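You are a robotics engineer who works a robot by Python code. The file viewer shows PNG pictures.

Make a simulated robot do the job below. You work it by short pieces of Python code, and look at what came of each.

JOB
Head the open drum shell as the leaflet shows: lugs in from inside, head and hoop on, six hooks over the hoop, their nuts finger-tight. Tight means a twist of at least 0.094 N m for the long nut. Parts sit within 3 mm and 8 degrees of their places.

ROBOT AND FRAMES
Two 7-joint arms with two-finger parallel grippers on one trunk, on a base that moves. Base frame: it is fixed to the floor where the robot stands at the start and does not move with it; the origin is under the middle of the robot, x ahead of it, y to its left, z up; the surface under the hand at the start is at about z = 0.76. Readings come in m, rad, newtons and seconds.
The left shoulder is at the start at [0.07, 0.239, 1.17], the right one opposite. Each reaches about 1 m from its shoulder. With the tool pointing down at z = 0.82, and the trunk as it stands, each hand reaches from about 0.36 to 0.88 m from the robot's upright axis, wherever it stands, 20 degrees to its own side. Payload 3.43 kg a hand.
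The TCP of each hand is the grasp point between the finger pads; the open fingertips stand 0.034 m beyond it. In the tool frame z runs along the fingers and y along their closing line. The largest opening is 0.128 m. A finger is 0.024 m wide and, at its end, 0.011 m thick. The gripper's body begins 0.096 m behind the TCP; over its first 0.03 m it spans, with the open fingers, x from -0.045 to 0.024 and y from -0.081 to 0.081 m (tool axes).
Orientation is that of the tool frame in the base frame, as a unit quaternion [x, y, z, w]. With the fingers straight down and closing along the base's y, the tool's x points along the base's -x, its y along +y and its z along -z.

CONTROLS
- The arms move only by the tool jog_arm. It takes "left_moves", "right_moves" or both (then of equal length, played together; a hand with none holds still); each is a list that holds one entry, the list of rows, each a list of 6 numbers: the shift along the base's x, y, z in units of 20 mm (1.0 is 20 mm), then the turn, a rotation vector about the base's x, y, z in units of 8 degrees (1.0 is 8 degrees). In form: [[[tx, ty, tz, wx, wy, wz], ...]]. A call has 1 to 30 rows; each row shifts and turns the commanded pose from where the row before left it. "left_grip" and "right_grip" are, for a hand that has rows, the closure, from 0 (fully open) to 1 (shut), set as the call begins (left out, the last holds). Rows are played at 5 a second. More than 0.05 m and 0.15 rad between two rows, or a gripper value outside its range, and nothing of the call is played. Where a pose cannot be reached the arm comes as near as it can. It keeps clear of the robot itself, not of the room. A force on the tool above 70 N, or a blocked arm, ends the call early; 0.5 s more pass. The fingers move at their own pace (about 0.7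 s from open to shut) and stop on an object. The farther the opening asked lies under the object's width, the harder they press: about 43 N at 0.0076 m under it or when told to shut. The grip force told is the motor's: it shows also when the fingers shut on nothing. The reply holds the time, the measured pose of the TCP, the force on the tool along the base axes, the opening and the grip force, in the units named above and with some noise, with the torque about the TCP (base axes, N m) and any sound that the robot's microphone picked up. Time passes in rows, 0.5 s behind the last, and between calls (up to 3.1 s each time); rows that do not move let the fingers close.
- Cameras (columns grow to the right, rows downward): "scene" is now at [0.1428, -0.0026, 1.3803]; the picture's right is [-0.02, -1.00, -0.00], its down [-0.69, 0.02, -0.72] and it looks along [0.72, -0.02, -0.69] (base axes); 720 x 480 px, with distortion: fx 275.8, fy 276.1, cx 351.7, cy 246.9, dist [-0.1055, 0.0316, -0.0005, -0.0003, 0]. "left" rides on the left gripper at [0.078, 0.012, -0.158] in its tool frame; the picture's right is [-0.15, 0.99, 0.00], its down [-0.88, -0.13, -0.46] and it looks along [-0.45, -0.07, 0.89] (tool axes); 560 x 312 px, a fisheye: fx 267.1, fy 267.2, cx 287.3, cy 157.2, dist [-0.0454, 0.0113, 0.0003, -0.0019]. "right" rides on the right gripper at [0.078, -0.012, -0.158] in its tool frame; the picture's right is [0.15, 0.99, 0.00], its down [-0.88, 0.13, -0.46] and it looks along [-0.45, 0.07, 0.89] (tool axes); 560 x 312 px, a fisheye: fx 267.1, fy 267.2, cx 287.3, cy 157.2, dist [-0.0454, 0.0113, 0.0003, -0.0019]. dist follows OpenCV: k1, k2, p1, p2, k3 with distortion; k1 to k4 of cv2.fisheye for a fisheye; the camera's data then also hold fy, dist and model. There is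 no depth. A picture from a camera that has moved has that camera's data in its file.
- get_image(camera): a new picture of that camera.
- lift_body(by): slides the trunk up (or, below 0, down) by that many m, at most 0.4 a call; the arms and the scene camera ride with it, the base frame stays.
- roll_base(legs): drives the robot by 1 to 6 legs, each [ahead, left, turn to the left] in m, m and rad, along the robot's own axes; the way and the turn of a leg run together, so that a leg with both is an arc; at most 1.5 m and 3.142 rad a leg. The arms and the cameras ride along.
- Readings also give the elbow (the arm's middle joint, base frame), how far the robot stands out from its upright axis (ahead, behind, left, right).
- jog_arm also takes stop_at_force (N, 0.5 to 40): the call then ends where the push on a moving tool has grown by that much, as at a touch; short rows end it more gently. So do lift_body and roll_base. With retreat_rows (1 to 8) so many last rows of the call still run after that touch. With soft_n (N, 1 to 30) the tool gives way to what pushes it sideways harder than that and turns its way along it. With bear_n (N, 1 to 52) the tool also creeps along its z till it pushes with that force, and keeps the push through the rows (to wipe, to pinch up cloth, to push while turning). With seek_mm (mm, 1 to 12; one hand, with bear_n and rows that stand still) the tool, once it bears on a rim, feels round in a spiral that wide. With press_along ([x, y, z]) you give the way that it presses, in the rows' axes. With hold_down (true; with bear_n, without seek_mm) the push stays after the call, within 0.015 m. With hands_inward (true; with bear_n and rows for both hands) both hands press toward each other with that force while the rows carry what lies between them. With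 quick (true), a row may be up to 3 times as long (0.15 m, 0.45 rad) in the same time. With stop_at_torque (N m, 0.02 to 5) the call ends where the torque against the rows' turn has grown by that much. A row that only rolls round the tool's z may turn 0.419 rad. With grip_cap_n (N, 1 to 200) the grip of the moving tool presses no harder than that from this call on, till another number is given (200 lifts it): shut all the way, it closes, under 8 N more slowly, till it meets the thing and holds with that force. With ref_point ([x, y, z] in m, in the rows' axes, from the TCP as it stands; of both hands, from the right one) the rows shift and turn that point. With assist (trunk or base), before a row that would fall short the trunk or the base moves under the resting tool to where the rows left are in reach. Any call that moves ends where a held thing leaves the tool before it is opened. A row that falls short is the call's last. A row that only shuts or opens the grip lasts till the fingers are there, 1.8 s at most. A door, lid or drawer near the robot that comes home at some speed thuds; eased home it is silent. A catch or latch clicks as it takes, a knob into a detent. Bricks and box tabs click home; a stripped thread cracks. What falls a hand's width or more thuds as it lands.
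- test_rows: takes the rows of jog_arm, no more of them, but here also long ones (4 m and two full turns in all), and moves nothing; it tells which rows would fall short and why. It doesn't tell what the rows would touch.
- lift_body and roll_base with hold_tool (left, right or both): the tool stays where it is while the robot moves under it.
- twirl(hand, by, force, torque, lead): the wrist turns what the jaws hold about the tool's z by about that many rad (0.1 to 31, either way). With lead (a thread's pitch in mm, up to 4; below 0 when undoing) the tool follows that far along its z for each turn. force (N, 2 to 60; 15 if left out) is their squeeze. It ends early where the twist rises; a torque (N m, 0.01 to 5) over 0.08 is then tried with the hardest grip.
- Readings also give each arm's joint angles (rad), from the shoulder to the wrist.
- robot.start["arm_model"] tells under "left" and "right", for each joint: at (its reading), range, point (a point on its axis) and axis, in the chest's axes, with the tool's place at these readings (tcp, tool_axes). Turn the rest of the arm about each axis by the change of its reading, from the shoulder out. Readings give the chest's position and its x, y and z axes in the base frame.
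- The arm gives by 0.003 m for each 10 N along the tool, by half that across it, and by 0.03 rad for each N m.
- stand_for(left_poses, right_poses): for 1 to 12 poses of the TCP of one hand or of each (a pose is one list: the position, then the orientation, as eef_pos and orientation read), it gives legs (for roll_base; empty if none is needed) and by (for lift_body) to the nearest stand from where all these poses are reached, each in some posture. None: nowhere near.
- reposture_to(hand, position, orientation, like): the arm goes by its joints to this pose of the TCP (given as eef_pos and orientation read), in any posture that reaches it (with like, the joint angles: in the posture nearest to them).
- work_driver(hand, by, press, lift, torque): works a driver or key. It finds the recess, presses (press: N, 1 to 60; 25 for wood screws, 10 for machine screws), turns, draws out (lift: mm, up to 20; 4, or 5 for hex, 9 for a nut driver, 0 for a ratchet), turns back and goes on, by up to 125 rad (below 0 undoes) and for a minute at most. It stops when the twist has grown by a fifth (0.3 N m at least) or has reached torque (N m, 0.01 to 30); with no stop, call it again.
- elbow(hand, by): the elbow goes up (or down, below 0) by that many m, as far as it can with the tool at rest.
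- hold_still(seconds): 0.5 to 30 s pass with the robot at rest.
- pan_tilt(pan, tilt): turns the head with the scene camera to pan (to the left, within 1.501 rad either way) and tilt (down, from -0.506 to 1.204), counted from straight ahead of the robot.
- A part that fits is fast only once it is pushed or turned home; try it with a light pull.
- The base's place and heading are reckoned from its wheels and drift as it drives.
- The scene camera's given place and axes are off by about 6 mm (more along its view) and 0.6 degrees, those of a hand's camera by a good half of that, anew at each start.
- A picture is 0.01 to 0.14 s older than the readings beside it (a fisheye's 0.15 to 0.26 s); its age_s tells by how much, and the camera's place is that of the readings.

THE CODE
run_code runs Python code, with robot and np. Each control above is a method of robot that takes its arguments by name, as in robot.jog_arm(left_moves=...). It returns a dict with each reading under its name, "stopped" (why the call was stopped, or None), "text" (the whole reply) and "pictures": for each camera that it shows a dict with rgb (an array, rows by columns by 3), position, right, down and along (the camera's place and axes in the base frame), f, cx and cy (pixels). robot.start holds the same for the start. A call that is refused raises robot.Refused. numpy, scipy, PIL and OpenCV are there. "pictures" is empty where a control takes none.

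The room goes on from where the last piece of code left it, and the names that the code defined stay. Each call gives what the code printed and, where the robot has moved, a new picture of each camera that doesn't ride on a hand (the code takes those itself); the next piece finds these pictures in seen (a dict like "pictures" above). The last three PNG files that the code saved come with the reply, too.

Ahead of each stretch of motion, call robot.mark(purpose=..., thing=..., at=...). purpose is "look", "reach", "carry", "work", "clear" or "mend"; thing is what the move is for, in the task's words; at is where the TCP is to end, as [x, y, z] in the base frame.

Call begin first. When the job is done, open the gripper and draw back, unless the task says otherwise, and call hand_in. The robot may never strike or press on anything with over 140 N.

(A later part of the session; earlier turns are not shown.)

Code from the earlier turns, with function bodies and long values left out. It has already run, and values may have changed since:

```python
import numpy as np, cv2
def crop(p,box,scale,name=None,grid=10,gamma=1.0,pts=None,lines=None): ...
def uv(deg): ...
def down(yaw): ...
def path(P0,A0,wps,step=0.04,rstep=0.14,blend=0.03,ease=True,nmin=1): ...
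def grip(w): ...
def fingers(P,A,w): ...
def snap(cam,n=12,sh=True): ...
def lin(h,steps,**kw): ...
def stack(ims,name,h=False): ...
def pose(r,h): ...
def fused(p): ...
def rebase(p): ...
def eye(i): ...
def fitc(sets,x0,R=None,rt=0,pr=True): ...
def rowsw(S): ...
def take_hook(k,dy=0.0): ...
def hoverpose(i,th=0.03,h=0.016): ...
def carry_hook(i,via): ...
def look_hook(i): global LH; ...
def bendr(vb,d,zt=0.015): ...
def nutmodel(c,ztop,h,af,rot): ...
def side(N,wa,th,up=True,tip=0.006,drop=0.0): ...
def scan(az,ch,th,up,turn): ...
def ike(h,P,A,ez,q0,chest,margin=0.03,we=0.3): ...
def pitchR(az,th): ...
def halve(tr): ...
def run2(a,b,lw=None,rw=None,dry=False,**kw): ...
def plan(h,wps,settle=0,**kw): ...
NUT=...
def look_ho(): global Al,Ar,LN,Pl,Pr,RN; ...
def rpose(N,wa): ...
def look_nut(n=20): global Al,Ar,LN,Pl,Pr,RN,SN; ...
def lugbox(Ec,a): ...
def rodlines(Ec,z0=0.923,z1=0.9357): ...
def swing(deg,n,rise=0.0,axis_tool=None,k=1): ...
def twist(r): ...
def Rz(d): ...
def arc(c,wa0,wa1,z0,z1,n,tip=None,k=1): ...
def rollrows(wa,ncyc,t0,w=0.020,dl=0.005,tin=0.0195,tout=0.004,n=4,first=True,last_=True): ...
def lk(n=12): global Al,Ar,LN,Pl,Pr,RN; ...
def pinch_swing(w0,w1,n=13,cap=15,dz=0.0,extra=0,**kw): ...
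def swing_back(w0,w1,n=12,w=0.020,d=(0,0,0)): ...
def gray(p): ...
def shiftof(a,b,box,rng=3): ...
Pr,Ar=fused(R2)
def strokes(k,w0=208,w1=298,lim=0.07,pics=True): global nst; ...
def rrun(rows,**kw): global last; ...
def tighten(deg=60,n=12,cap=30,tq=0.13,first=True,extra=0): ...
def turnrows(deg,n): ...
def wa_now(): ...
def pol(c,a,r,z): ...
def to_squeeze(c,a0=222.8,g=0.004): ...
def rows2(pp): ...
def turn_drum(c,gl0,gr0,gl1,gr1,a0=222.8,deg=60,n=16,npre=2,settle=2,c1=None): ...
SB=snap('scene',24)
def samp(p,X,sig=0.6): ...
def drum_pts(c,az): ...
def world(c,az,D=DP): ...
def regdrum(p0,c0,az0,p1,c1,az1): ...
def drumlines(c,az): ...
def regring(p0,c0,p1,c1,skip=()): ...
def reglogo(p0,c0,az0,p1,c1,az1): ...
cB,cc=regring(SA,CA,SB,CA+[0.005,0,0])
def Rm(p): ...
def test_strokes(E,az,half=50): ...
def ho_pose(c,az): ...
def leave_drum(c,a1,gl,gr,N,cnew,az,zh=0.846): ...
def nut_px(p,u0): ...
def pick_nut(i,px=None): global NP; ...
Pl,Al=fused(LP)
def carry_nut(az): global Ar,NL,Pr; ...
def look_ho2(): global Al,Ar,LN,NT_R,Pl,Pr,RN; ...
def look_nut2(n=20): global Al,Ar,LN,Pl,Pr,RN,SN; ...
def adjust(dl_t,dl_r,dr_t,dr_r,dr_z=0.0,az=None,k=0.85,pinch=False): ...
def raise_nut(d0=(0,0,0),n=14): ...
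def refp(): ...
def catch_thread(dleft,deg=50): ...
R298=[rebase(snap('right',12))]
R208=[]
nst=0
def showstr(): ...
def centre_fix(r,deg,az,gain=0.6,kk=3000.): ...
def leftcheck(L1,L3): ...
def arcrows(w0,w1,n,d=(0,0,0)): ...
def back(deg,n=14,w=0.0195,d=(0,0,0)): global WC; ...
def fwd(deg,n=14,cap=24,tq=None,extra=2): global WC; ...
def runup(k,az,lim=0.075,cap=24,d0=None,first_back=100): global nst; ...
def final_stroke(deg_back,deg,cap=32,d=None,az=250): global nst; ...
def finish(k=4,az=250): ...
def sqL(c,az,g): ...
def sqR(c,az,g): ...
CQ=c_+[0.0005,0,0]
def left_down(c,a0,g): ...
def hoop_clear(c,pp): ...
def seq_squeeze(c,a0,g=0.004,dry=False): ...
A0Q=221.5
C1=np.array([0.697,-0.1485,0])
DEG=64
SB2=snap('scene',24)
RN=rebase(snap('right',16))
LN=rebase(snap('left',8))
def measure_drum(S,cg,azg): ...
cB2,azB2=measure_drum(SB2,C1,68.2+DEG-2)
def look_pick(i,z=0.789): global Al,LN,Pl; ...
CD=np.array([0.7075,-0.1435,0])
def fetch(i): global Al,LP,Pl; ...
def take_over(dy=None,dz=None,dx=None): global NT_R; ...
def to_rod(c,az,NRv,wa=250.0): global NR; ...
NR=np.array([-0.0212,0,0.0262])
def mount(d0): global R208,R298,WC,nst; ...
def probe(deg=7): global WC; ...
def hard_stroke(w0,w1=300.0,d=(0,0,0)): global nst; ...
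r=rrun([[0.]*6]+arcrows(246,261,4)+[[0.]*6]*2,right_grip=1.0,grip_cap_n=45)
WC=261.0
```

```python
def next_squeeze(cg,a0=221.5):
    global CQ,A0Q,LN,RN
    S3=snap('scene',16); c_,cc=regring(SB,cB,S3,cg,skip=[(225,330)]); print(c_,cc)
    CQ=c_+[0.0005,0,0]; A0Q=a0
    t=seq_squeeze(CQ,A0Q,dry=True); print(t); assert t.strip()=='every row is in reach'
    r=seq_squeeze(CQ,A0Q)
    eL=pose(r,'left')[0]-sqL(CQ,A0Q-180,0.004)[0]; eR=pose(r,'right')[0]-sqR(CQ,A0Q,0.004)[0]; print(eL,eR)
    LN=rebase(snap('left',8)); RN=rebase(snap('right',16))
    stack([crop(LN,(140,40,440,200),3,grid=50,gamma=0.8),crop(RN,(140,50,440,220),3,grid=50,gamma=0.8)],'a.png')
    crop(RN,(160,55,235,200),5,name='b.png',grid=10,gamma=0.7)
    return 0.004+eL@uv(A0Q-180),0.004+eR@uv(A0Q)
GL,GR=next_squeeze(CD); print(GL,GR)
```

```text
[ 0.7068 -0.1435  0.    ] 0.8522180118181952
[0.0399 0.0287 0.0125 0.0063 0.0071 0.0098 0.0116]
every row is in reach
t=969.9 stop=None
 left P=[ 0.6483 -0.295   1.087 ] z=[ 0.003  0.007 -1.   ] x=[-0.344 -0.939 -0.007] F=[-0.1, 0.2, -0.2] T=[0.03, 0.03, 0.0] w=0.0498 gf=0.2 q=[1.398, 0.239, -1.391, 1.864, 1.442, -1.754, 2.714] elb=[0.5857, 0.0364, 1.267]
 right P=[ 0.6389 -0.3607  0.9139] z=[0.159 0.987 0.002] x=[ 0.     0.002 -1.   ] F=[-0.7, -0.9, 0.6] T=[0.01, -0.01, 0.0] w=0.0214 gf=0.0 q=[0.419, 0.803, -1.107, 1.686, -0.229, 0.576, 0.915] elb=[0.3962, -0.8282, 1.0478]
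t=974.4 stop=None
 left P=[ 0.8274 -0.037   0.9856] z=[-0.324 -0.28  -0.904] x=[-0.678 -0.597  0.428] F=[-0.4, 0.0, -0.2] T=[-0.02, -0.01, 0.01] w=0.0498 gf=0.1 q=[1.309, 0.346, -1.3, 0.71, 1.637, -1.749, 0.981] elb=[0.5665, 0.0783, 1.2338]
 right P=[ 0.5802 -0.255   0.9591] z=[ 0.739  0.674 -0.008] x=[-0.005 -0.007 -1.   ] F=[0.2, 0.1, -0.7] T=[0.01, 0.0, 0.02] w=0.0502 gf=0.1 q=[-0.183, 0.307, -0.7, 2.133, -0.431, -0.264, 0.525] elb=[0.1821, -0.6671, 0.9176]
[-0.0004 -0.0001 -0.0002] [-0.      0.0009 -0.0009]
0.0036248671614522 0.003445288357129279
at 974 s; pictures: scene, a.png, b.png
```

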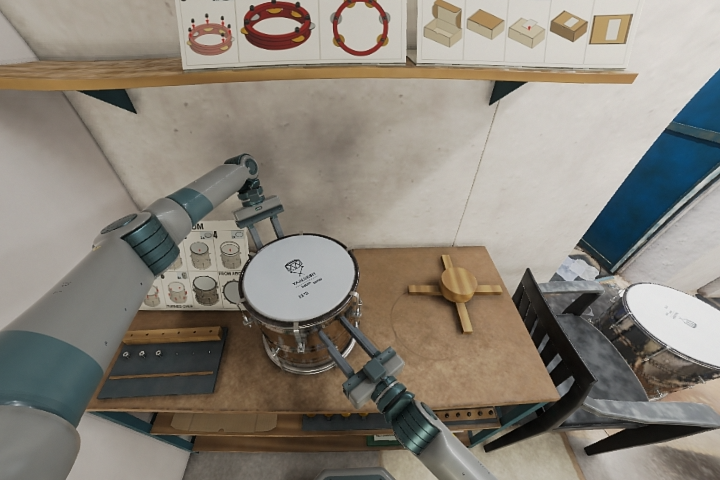

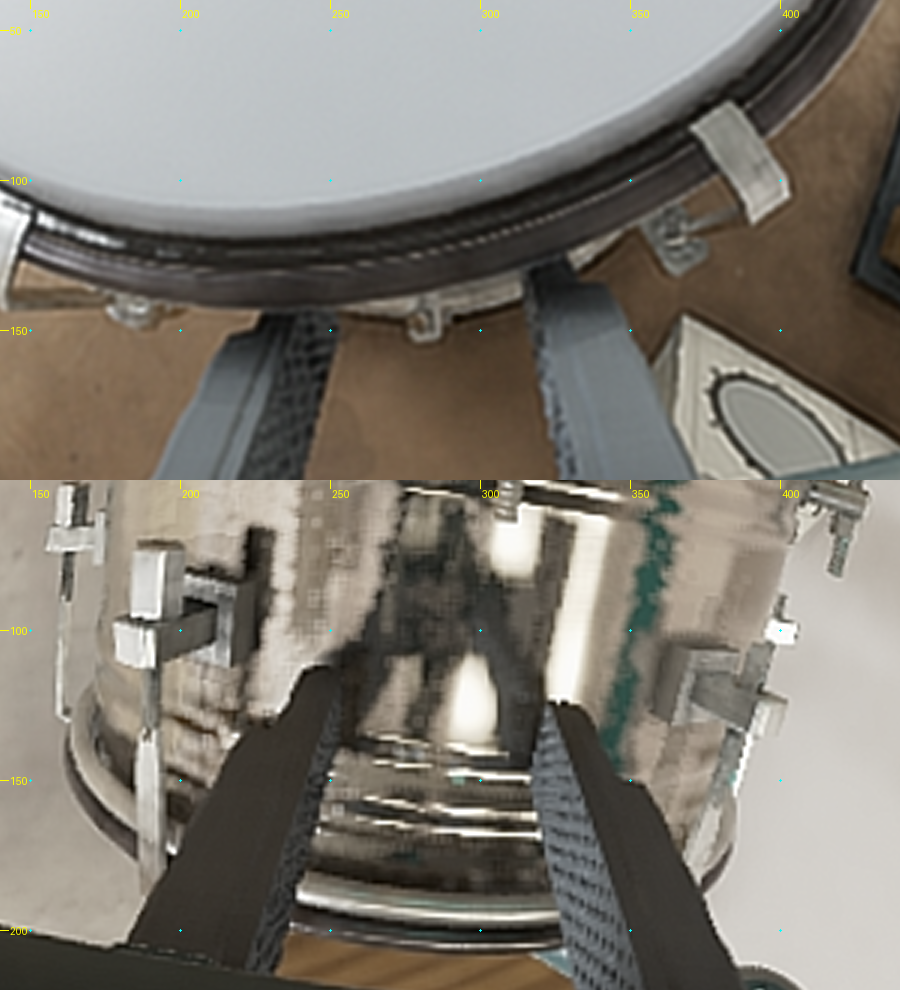

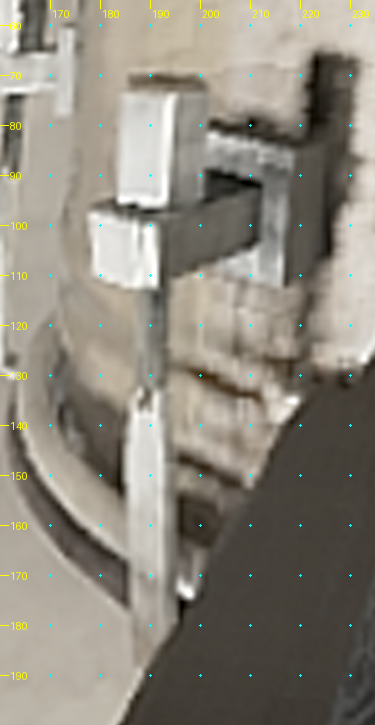

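```python
def do_turn(GL,GR,azprev,deg=64.5,c1=(0.696,-0.149,0)):
    global C1,DEG,SB2,RN,LN,cB2,azB2
    C1=np.array(c1); DEG=deg
    robot.mark(purpose='work',thing='drum shell',at=[float(v) for v in sqR(C1,A0Q+DEG,0)[0]])
    r=turn_drum(CQ,GL,GR,-0.007,-0.008,a0=A0Q,deg=DEG,n=16,npre=4,c1=C1)
    SB2=snap('scene',24); RN=rebase(snap('right',16)); LN=rebase(snap('left',8))
    cB2,azB2=measure_drum(SB2,CQ,azprev+DEG-4)
    stack([crop(RN,(160,55,235,200),5,grid=10,gamma=0.7,lines=drumlines(cB2,azB2)),crop(RN,(340,80,415,225),5,grid=10,gamma=0.7,lines=drumlines(cB2,azB2))],'a.png',h=True)
    crop(SB2,(220,215,390,390),4,name='b.png',grid=20,gamma=0.8,lines=drumlines(cB2,azB2)); return r
r=do_turn(GL,GR,128.1)
```

```text
t=979.1 stop=None
 left P=[0.6542 0.0047 0.9858] z=[ 0.121 -0.391 -0.912] x=[ 0.266 -0.873  0.41 ] F=[1.0, 19.4, -0.4] T=[0.53, -0.03, 0.61] w=0.0502 gf=3.6 q=[1.0, 1.044, -1.183, 1.934, 1.494, -1.199, 2.56] elb=[0.3487, 0.2979, 1.2142]
 right P=[ 0.7423 -0.3097  0.9582] z=[-0.272  0.962 -0.004] x=[-0.004 -0.006 -1.   ] F=[1.0, -18.5, -3.0] T=[0.05, 0.07, -0.37] w=0.0500 gf=0.1 q=[0.958, 0.543, -1.489, 1.11, -0.183, 1.157, 1.093] elb=[0.5585, -0.7123, 1.1192]
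mid [ 0.6983 -0.1525  0.972 ] half 0.1638 squeeze L 18.3 R 18.3 sum [ 2.   0.9 -3.4] {'left_mean force': [0.32, 18.67, 0.79], 'right_mean force': [1.94, -19.06, -2.74]}
drum [ 0.7008 -0.1464  0.    ] 0.977 logo [ 0.7011 -0.1485  0.    ] az 186.1 0.943
at 979 s; pictures: scene, a.png, b.png
```

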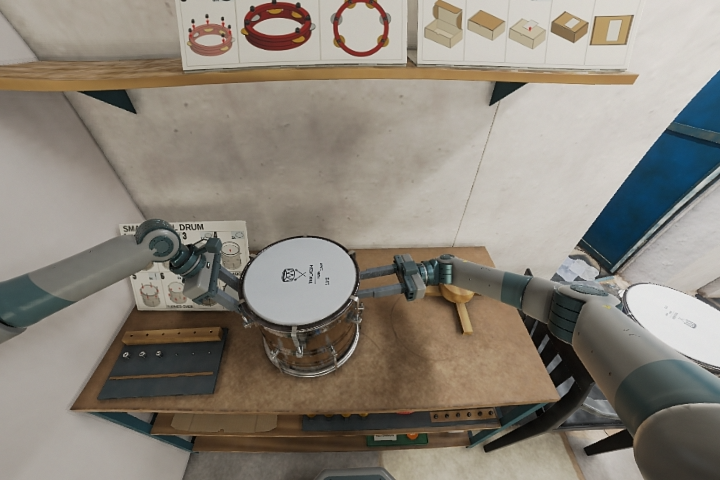

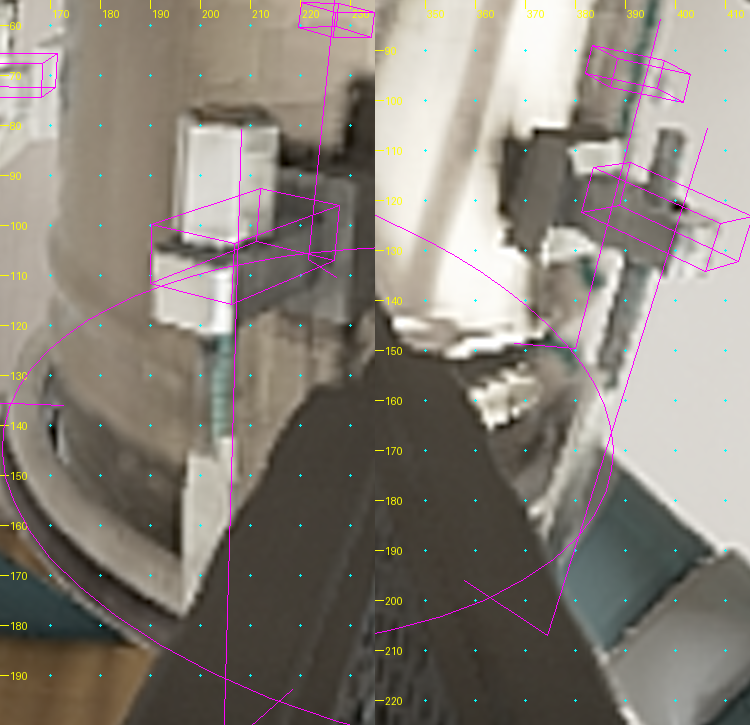

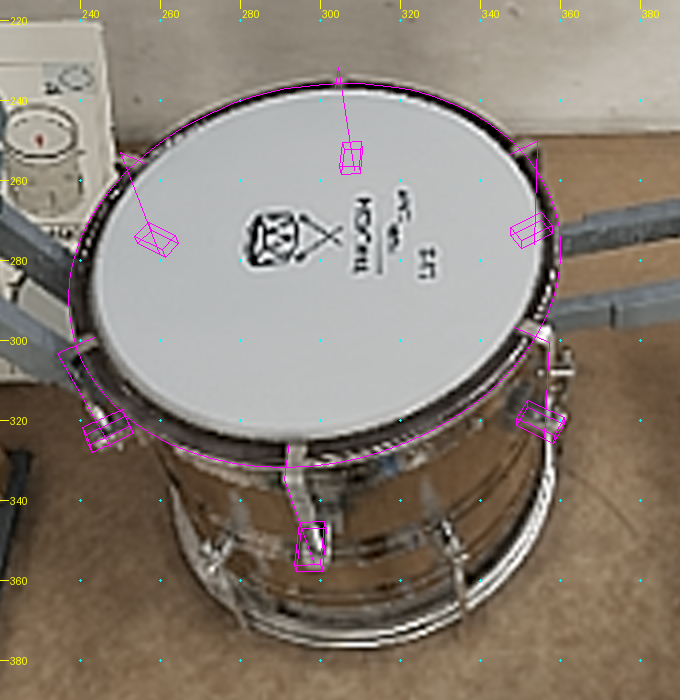

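```python
CD=cB2.copy(); WA=248.0
r=leave_drum(C1,A0Q+DEG,-0.007,-0.008,NUT[3]+[0.0009,0.0003,0],CD,WA)
print(pose(r,'right')[0]-ho_pose(CD,WA)[0]); look_pick(3)
S3=snap('scene',16); print(measure_drum(S3,CD,186))
```

```text
t=982.3 stop=None
 left P=[0.569  0.2892 0.8461] z=[-0.002 -0.006 -1.   ] x=[ 0.15  -0.989  0.005] F=[-0.6, 0.6, -0.4] T=[0.02, -0.02, -0.03] w=0.0293 gf=0.1 q=[0.853, 1.253, -1.328, 1.569, 1.346, -1.129, 1.958] elb=[0.2674, 0.3309, 1.233]
 right P=[ 0.6102 -0.3705  0.9113] z=[ 0.363  0.932 -0.001] x=[-0.001 -0.001 -1.   ] F=[-1.0, 0.9, -0.6] T=[0.0, -0.02, 0.0] w=0.0299 gf=0.1 q=[0.227, 0.838, -1.019, 1.848, 0.068, 0.361, 0.545] elb=[0.3377, -0.8428, 1.0408]
[-0.0004 -0.0007  0.0004]
left [0.5685 0.2895 0.8462]
[281.35  123.756] [0.5686 0.2898 0.789 ]
drum [ 0.6968 -0.1473  0.    ] 0.98 logo [ 0.697  -0.1495  0.    ] az 186.0 0.943
(array([ 0.6968, -0.1473,  0.    ]), np.float64(186.01941289863805))
at 982 s; pictures: scene, b.png
```

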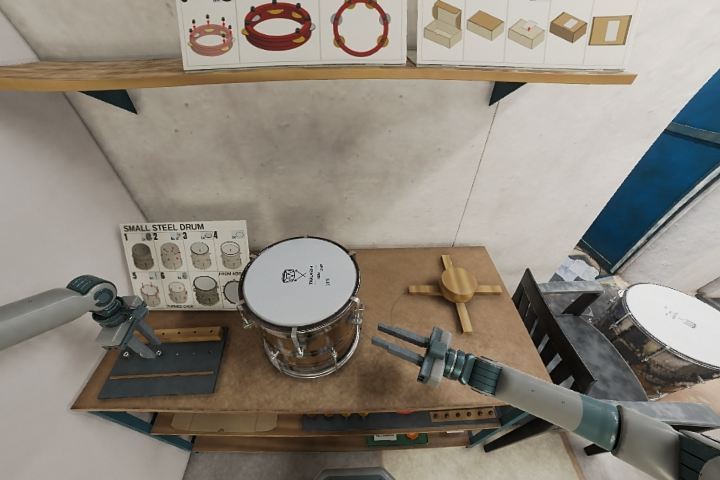

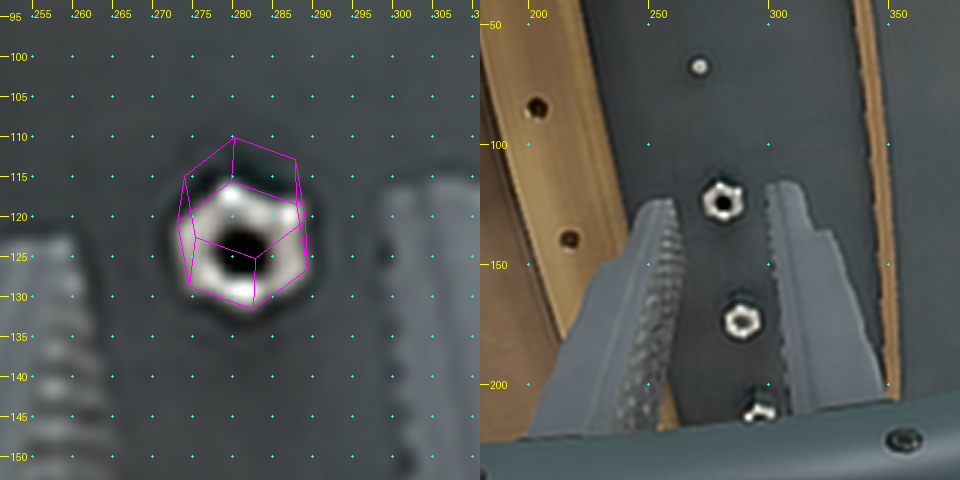

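```python
CD=np.array([0.697,-0.1473,0])
r=fetch(3)
```

```text
px [281.35  123.756] nut [0.5686 0.2898 0.789 ]
move [ 0.0001  0.0003 -0.0322]
t=984.0 stop=None
 left P=[0.568  0.2904 0.8126] z=[-0.002 -0.006 -1.   ] x=[ 0.15  -0.989  0.005] F=[0.3, 0.1, -0.4] T=[0.03, 0.05, -0.01] w=0.0293 gf=0.1 q=[0.81, 1.211, -1.335, 1.504, 1.332, -1.075, 1.941] elb=[0.2698, 0.3212, 1.2174]
t=985.3 stop=None
 left P=[0.5682 0.2907 0.8125] z=[-0.004 -0.007 -1.   ] x=[ 0.151 -0.989  0.007] F=[-0.5, -0.1, 0.3] T=[0.01, -0.03, -0.01] w=0.0123 gf=22.5 q=[0.81, 1.21, -1.333, 1.501, 1.337, -1.077, 1.937] elb=[0.2698, 0.3212, 1.2174]
[0.5681 0.2905 0.8124]
nut top in left tool [ 0.0006 -0.0005  0.0234]
t=994.0 stop=None
 left P=[ 0.6218 -0.3482  0.96  ] z=[ 0.002  0.004 -1.   ] x=[-0.371 -0.929 -0.004] F=[0.0, -0.1, -0.3] T=[0.02, -0.03, -0.05] w=0.0123 gf=22.2 q=[1.246, 0.136, -1.566, 1.791, 1.243, -1.606, 2.738] elb=[0.5777, -0.0111, 1.1976]
target [ 0.6198 -0.3458  0.9596]
nut top in right tool [-0.0259 -0.0023  0.026 ] finger gap 0.0032681660119402434
at 994 s; pictures: scene, a.png, b.png
```

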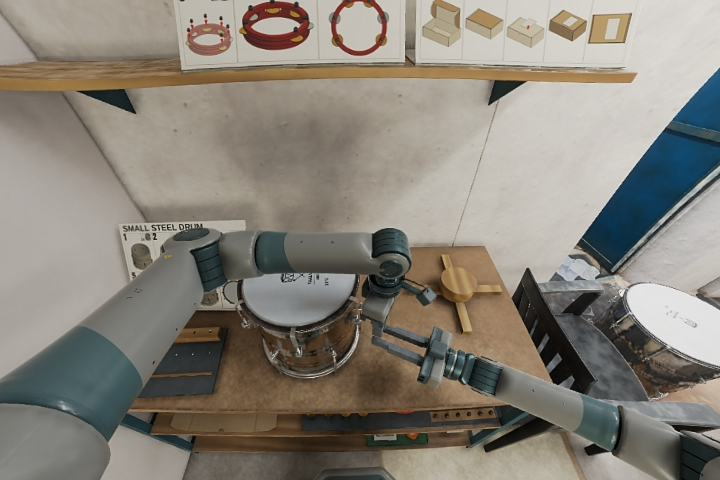

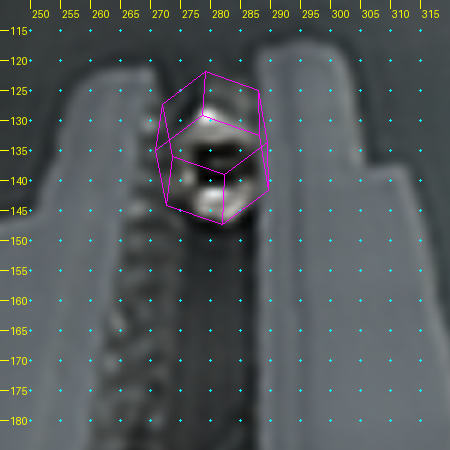

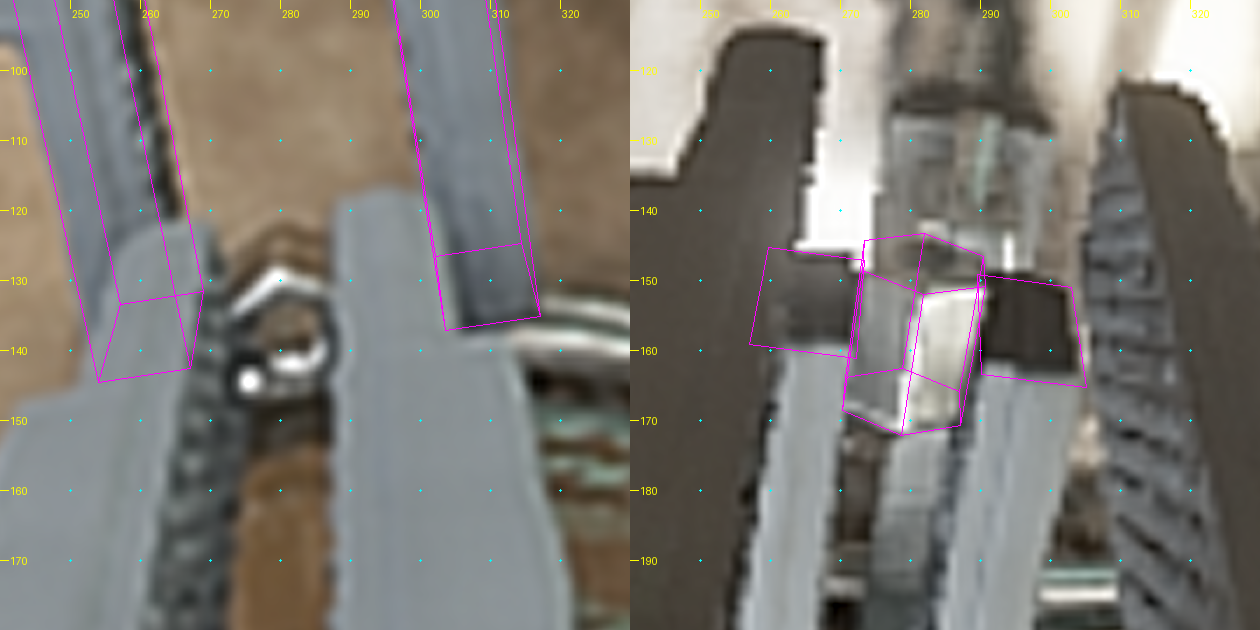

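```python
r=take_over(dy=-0.0028,dx=-0.0031,dz=0.0)
```

```text
shift [ 0.0026 -0.001   0.0031]
t=995.5 wa 248.9 nut [ 0.6234 -0.3475  0.934 ] w 0.0299 gf 0 twist -0.013 F [-1.0, -1.2, -2.1] leftF [-0.4, 1.4, 1.1] leftTz -0.04 q6 0.35  
t=996.8 wa 249.1 nut [ 0.6226 -0.3462  0.9343] w 0.0121 gf 24 twist -0.007 F [-1.09, 0.05, -0.81] leftF [1.19, -0.12, 1.37] leftTz 0.02 q6 0.35  
nut top in right tool [-0.0245  0.0008  0.0236] finger gap 0.0019361381622887697
at 997 s; pictures: scene, b.png
```

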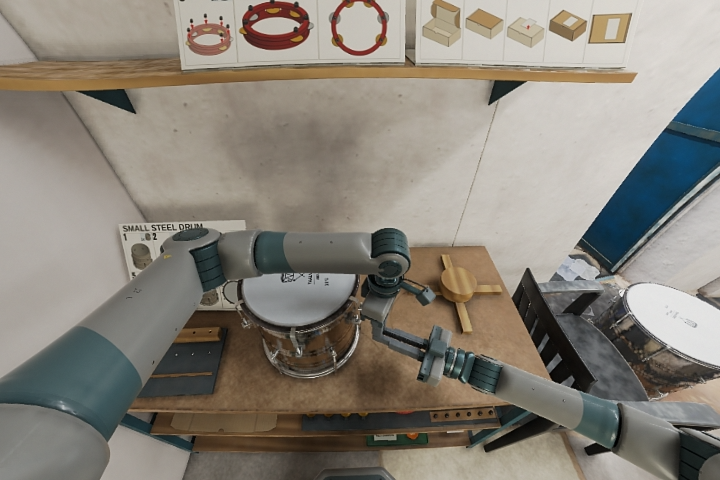

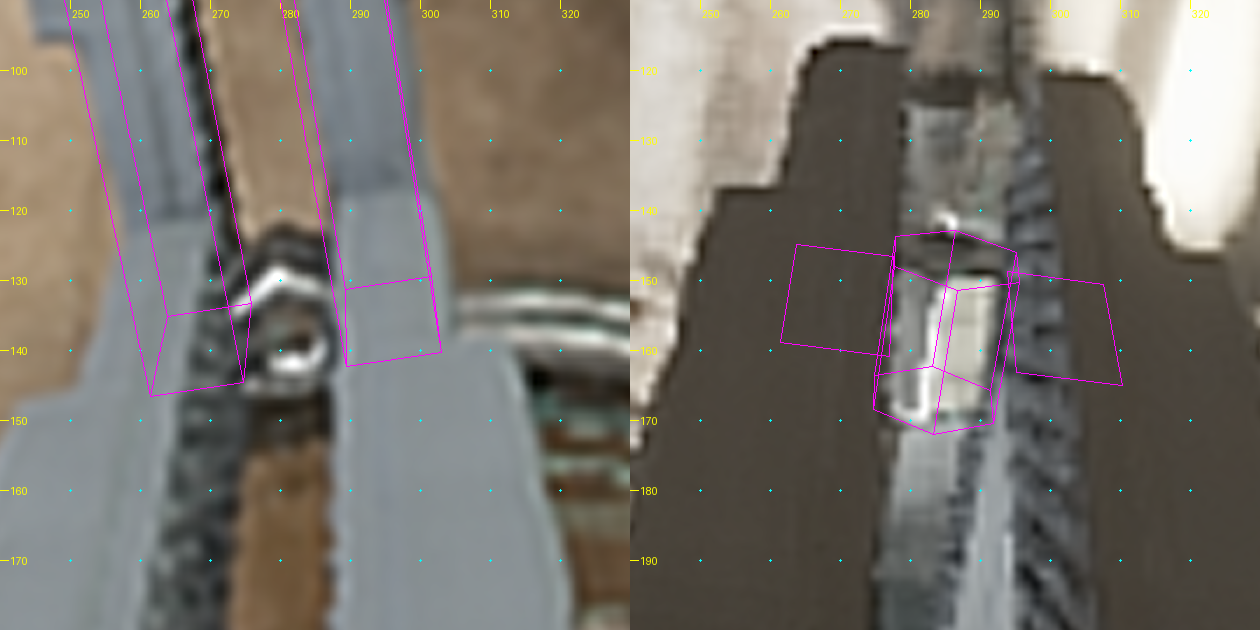

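```python
r=lin('left',[[0,0,0]],left_grip=grip(0.03))
def look_top():
    global LN,RN,Pl,Al,Pr,Ar
    LN=rebase(snap('left',20)); RN=rebase(snap('right',20)); Pl,Al=fused(LN); Pr,Ar=fused(RN)
    nt=Pr+Ar@NR; nm=nutmodel(nt,nt[2],0.017,0.013,WA+90)
    stack([crop(LN,(250,105,315,165),11,grid=5,gamma=0.7,lines=nm+fingers(Pr,Ar,last['right_gripper_width'])),crop(RN,(255,115,315,185),9,grid=5,gamma=0.7,lines=nm)],'b.png',h=True)
NR=np.array([-0.0235,0,0.025]); look_top()
```

```text
t=997.3 stop=None
 left P=[ 0.6203 -0.347   0.9605] z=[ 0.002  0.004 -1.   ] x=[-0.371 -0.929 -0.004] F=[0.3, -0.3, -0.6] T=[-0.01, 0.02, -0.01] w=0.0303 gf=0.0 q=[1.244, 0.14, -1.566, 1.799, 1.239, -1.606, 2.744] elb=[0.5794, -0.01, 1.1977]
at 997 s; pictures: scene, b.png
```

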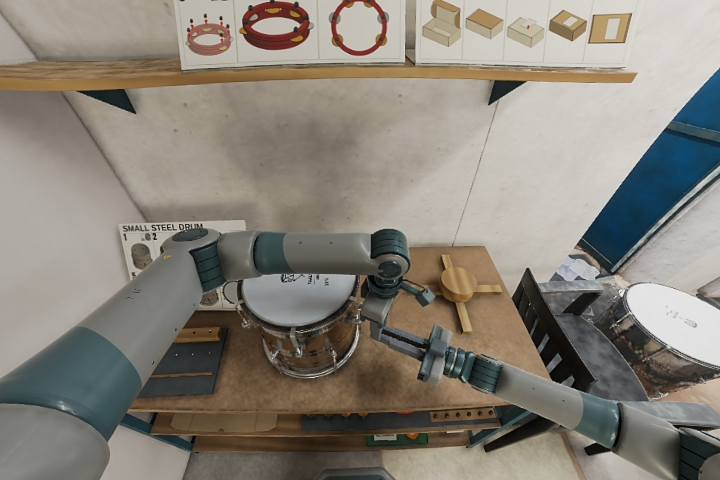

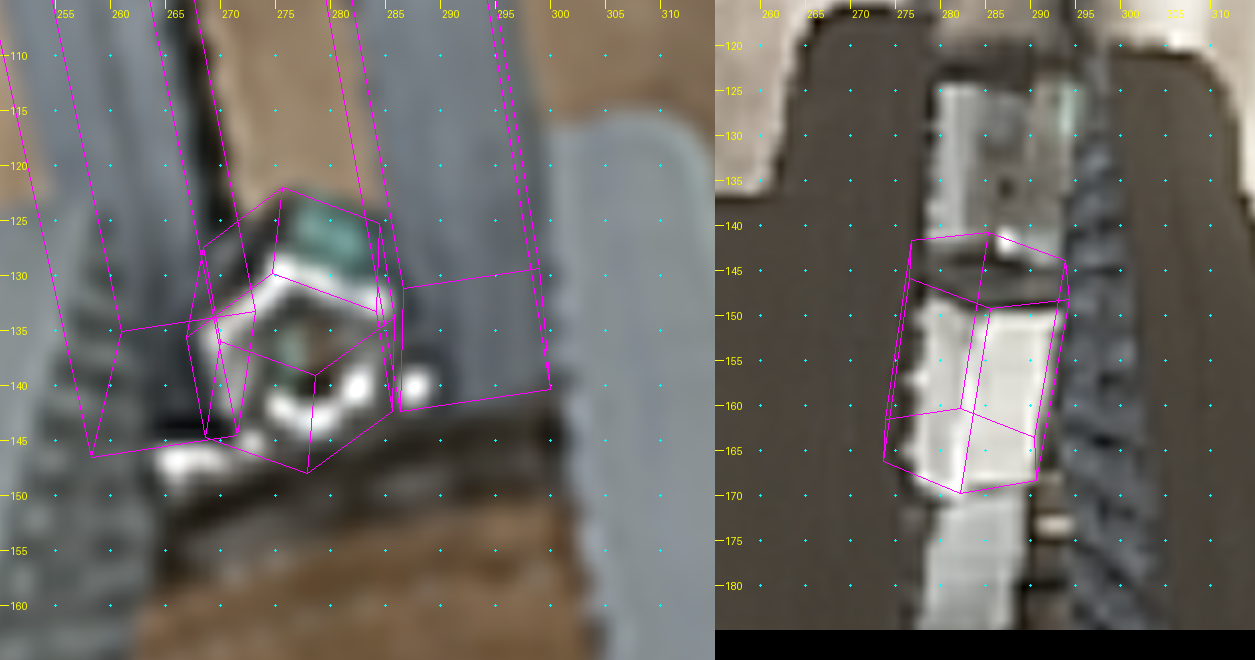

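```python
def to_rod(c,az,NRv,wa=250.0,opened=True):
    global NR
    NR=np.array(NRv)
    E=pol(c,az+1.5,0.1562,0.9165); PH=pol(c,az+1.2,0.1645,1.0385); AH=down(wa-180)
    robot.mark(purpose='carry',thing='long nut',at=[float(v) for v in rpose(E,wa)[0]])
    a=rows2(path(Pl,Al,[(np.r_[Pl[:2],PH[2]],AH),(PH,AH)],blend=0.02,step=0.02))+[[0.]*6]*2
    PE,AE=rpose(E,wa)
    b=[[0.]*6]*1+rows2(path(Pr,Ar,[(np.r_[Pr[:2],PE[2]]+0.01*Ar[:,2],AE),(PE,AE)],blend=0.008,step=0.015))+[[0.]*6]*2
    print('aim',E,PH)
    return run2(a,b,lw=0.03)
r=to_rod(CD,246.0,[-0.0233,0.0,0.0246],wa=248.0); look_nut2()
```

```text
aim [ 0.6372 -0.2916  0.9165] [ 0.6333 -0.2989  1.0385]
t=999.4 stop=None
 left P=[ 0.6336 -0.2999  1.0395] z=[-0.005  0.004 -1.   ] x=[-0.377 -0.926 -0.002] F=[-0.2, -0.2, -0.2] T=[-0.03, 0.02, 0.02] w=0.0303 gf=0.1 q=[1.34, 0.241, -1.464, 1.885, 1.374, -1.688, 2.702] elb=[0.5821, 0.0331, 1.2418]
 right P=[ 0.6255 -0.3139  0.8933] z=[ 0.376  0.927 -0.004] x=[ 0.006 -0.006 -1.   ] F=[0.0, -0.6, 0.6] T=[-0.01, 0.05, -0.02] w=0.0121 gf=24.1 q=[0.264, 0.698, -1.047, 1.773, 0.04, 0.29, 0.517] elb=[0.3562, -0.7949, 1.0054]
nut top [ 0.635  -0.2908  0.9167] r 0.1563 az 246.63 left [ 0.6334 -0.2999  1.0391]
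at 999 s; pictures: scene, b.png
```

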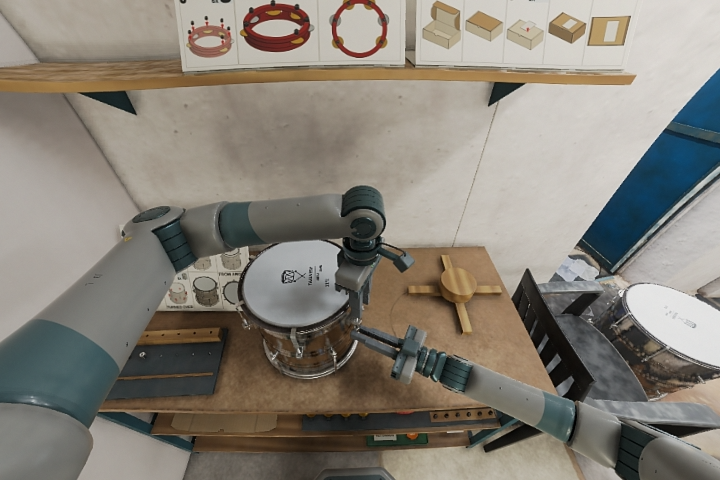

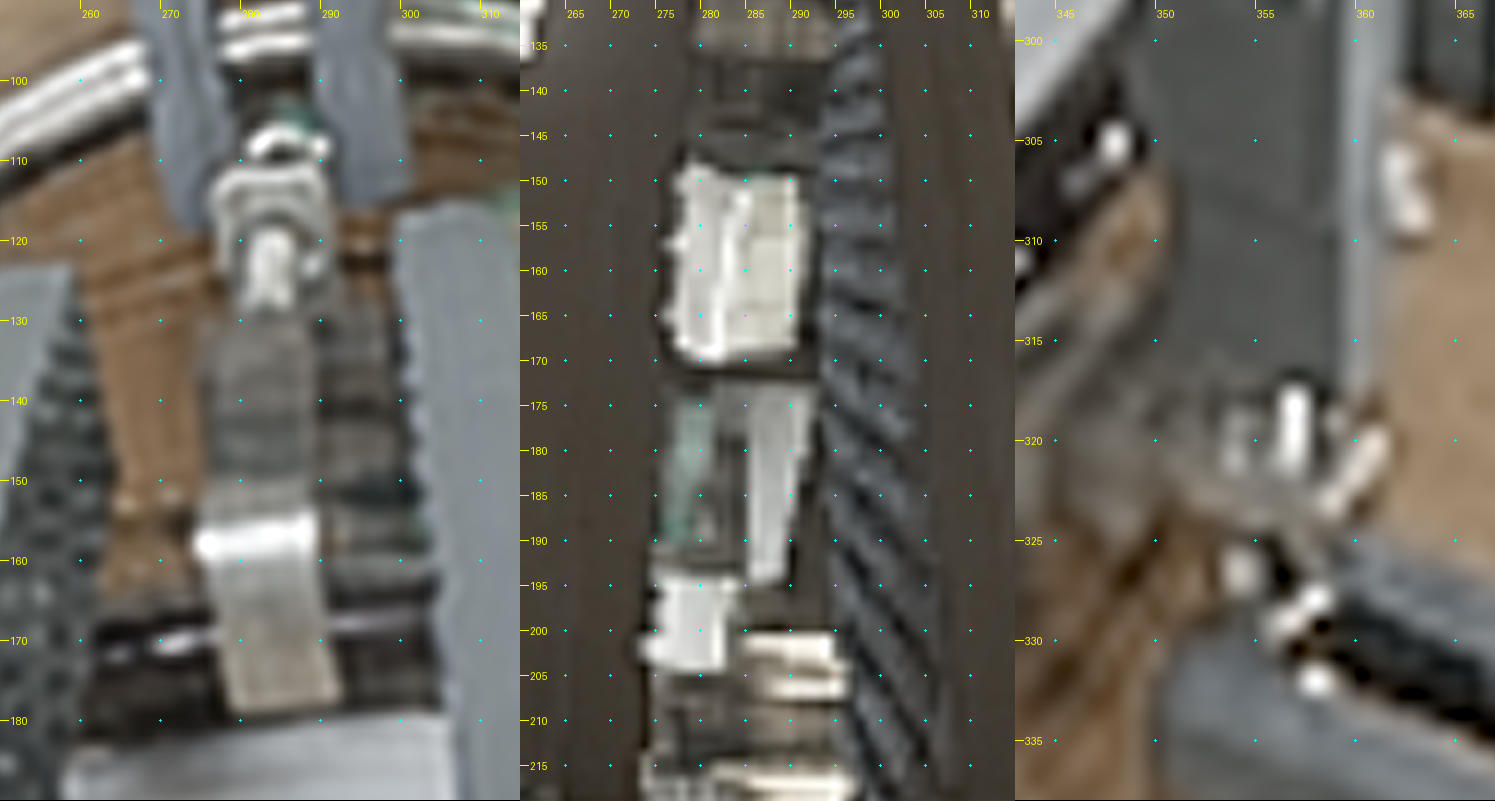

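```python
r=adjust(-0.0008,-0.002,0.0019,-0.003,pinch=True,k=0.9); look_nut2()
```

```text
t=1002.0 stop=None
 left P=[ 0.6339 -0.2971  1.0386] z=[-0.004 -0.005 -1.   ] x=[-0.379 -0.925  0.006] F=[0.5, -0.2, -0.1] T=[0.01, -0.01, -0.03] w=0.0094 gf=20.6 q=[1.337, 0.251, -1.461, 1.892, 1.37, -1.684, 2.698] elb=[0.5797, 0.0391, 1.241]
nut top [ 0.6375 -0.2889  0.9164] r 0.1536 az 247.21 left [ 0.6336 -0.2969  1.0384]
at 1002 s; pictures: scene, b.png
```

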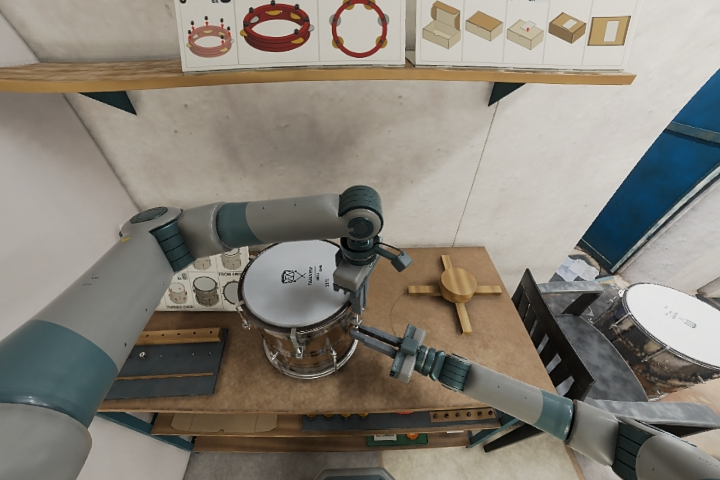

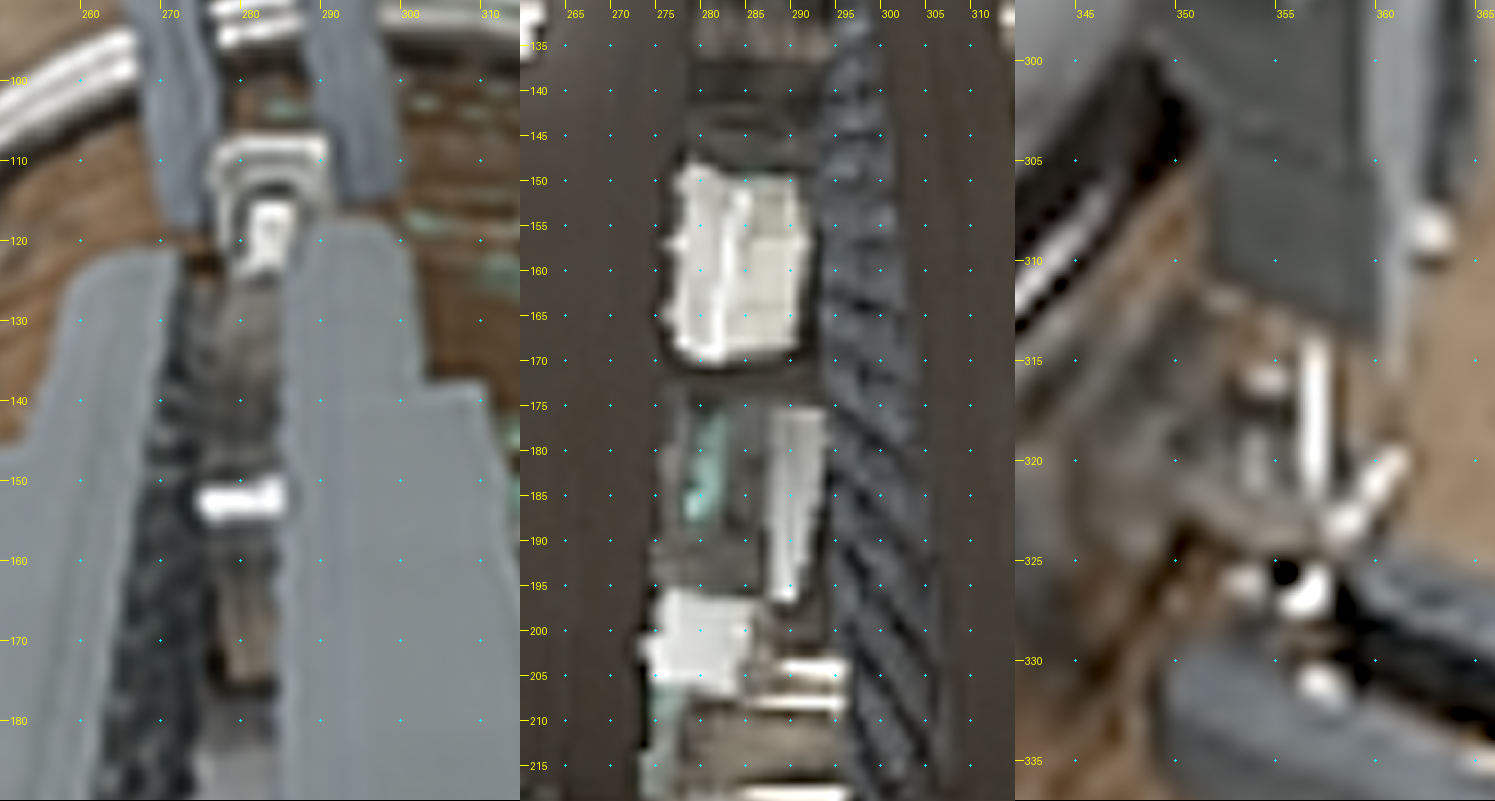

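```python
def mount(d0,w0):
    global WC,R298,R208,nst
    r=raise_nut(d0,n=15); P,A=pose(r,'right'); zt=(P+A@NR)[2]
    look_nut2(8); import shutil; shutil.copy('b.png','a.png')
    if not(r['stopped'] and 0.931<zt<0.9365): print('unexpected',zt); return r
    robot.mark(purpose='work',thing='long nut',at=[float(v) for v in rpose(P+A@NR,w0+50)[0]])
    r=rrun(rowsw([[0,0,0.0008]])+arcrows(w0,w0+50,8)+[[0.]*6]*2); WC=w0+50.; f0=r['right_mean force'][2]
    r=rrun(rowsw([[0,0,-0.0016],[0,0,-0.0016]])+[[0.]*6]*3); print('pull',r['right_mean force'][2],'before',f0,'TCP z commanded about',P[2]+0.0008-0.0032)
    R298=[rebase(snap('right',12))]; R208=[]; nst=0; lk(); return r
r=mount(0.0005*uv(248),248.0)
print(robot.test_rows(right_moves=[arcrows(WC,WC-100,14)+arcrows(WC-100,WC,14)])['text'])
```

```text
t=1006.2 wa 247.9 nut [ 0.6368 -0.2904  0.9365] w 0.0121 gf 24 twist 0.013 F [0.6, -1.0, -0.2] leftF [0.4, -1.0, 0.9] leftTz -0.03 q6 0.23 stopped in row 17 (right hand): the force on the tool changed by as much as was asked; the commanded pose now lies on the row's line, as far along as the tool got {'stopped in row 17 (right hand)': "the force on the tool changed by as much as was asked; the commanded pose now lies on the row's line, as far along as the tool got"}
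nut top [ 0.6372 -0.2901  0.9363] r 0.1548 az 247.28 left [ 0.6347 -0.2962  1.0423]
unexpected 0.9365164695282978
every row is in reach
at 1006 s; pictures: scene, b.png, a.png
```

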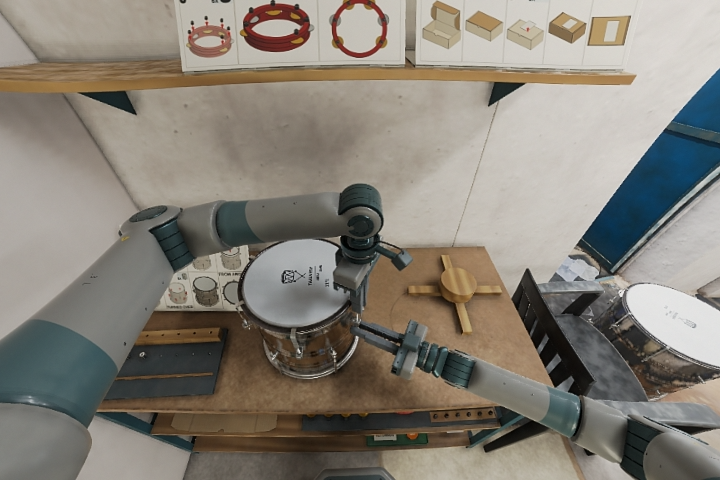

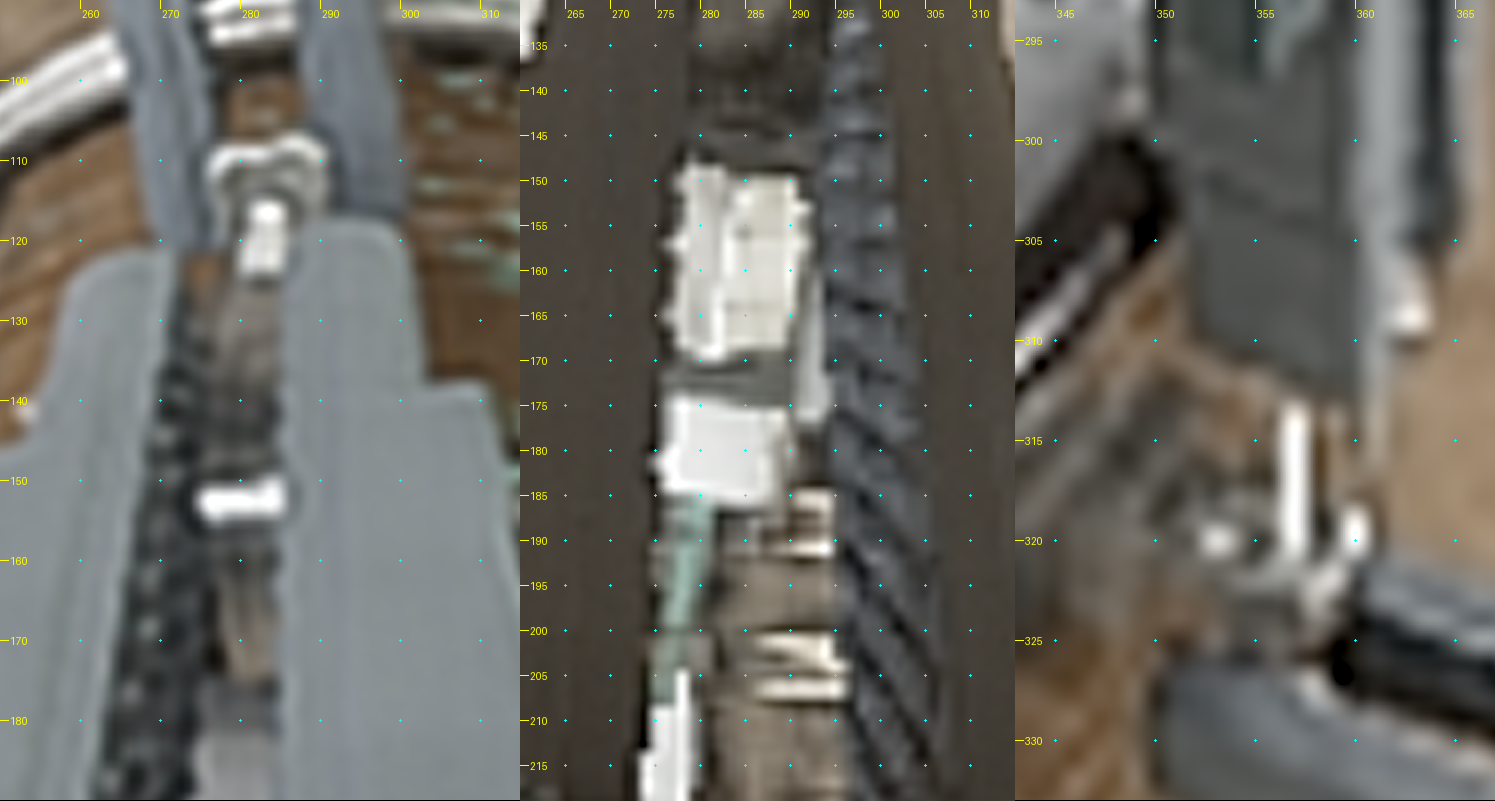

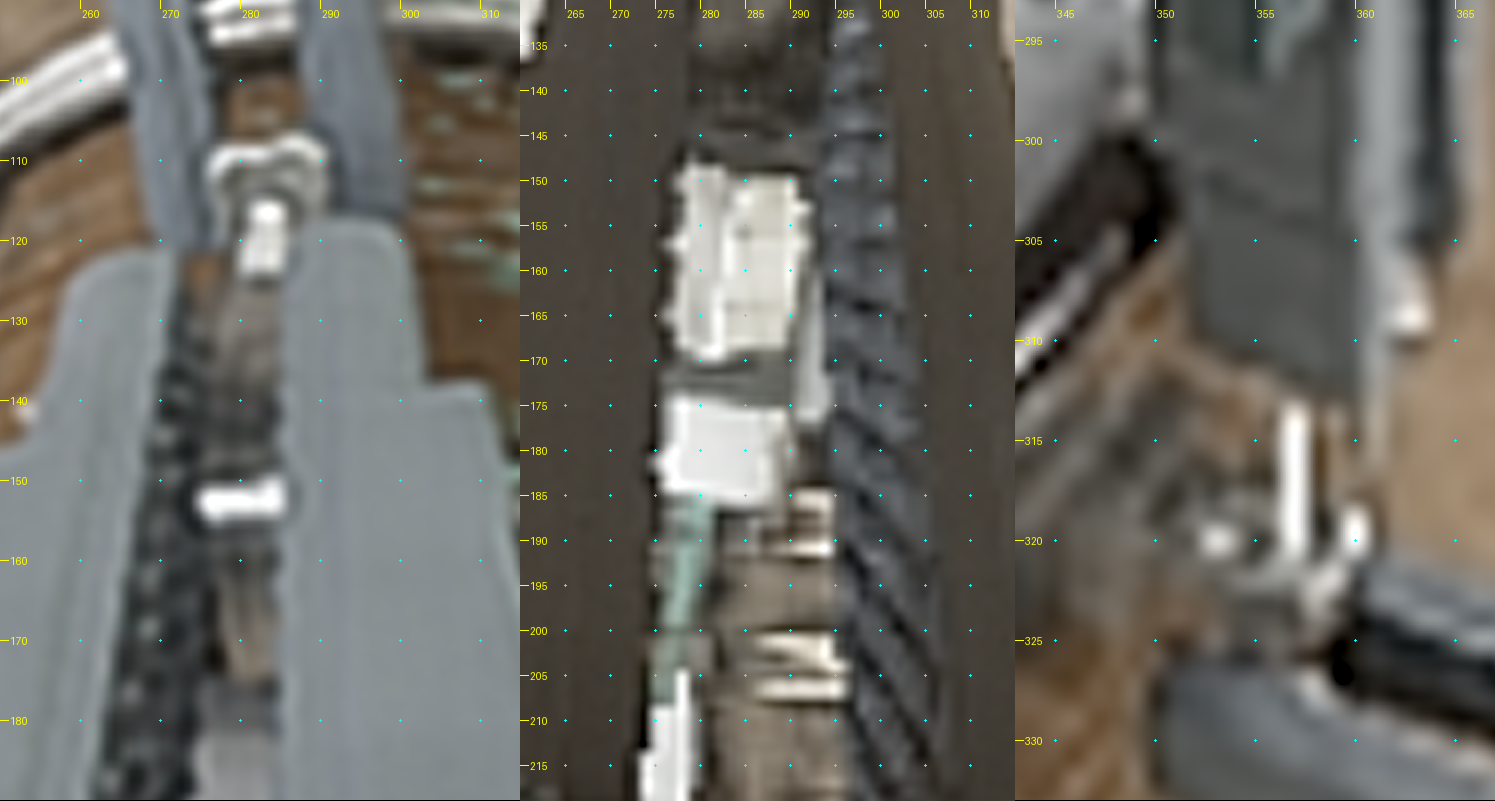

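```python
def catch2(dl,dr,w0):
    global WC,R298,R208,nst
    P,A=pose(last,'right')
    robot.mark(purpose='work',thing='long nut',at=[float(v) for v in rpose(P+A@NR,w0+50)[0]])
    b=rowsw([[0,0,dr/2]]*2)+[[0.]*6]+arcrows(w0,w0+50,8)+[[0.]*6]*2; a=rowsw([np.array(dl)/2]*2)
    r=run2(a,b); WC=w0+50.; f0=r['right_mean force'][2]; print('left mean',r['left_mean force'])
    r=rrun(rowsw([[0,0,-0.0016],[0,0,-0.0016]])+[[0.]*6]*3); print('pull',r['right_mean force'][2],'before',f0,'TCP z commanded about',P[2]+dr-0.0032)
    R298=[rebase(snap('right',12))]; R208=[]; nst=0; lk(); print('left',Pl); return r
r=catch2([-0.0005,-0.0004,-0.0034],-0.0017,248.0)
```

```text
t=1008.9 stop=None
 left P=[ 0.6359 -0.2959  1.0399] z=[ 0.002  0.001 -1.   ] x=[-0.377 -0.926 -0.002] F=[0.9, 0.0, 3.0] T=[0.08, -0.08, 0.05] w=0.0094 gf=20.0 q=[1.34, 0.248, -1.461, 1.894, 1.367, -1.688, 2.704] elb=[0.5776, 0.0352, 1.2428]
 right P=[ 0.6487 -0.3123  0.9107] z=[-0.469  0.883 -0.004] x=[ 0.011  0.002 -1.   ] F=[-1.1, -1.7, 0.2] T=[-0.06, -0.07, 0.03] w=0.0121 gf=23.7 q=[0.922, 0.529, -1.616, 1.154, -0.216, 1.257, 0.977] elb=[0.5502, -0.7113, 1.1016]
left mean [0.62, 0.9, 3.11]
t=1009.9 wa 298.2 nut [ 0.6373 -0.2904  0.9339] w 0.0121 gf 23 twist -0.042 F [-1.74, -3.74, 2.68] leftF [1.37, 1.19, 0.33] leftTz 0.03 q6 1.26  
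pull 2.68 before 0.04 TCP z commanded about 0.9086182764216911
left [ 0.6353 -0.2969  1.0388]
at 1010 s; pictures: scene, b.png
```

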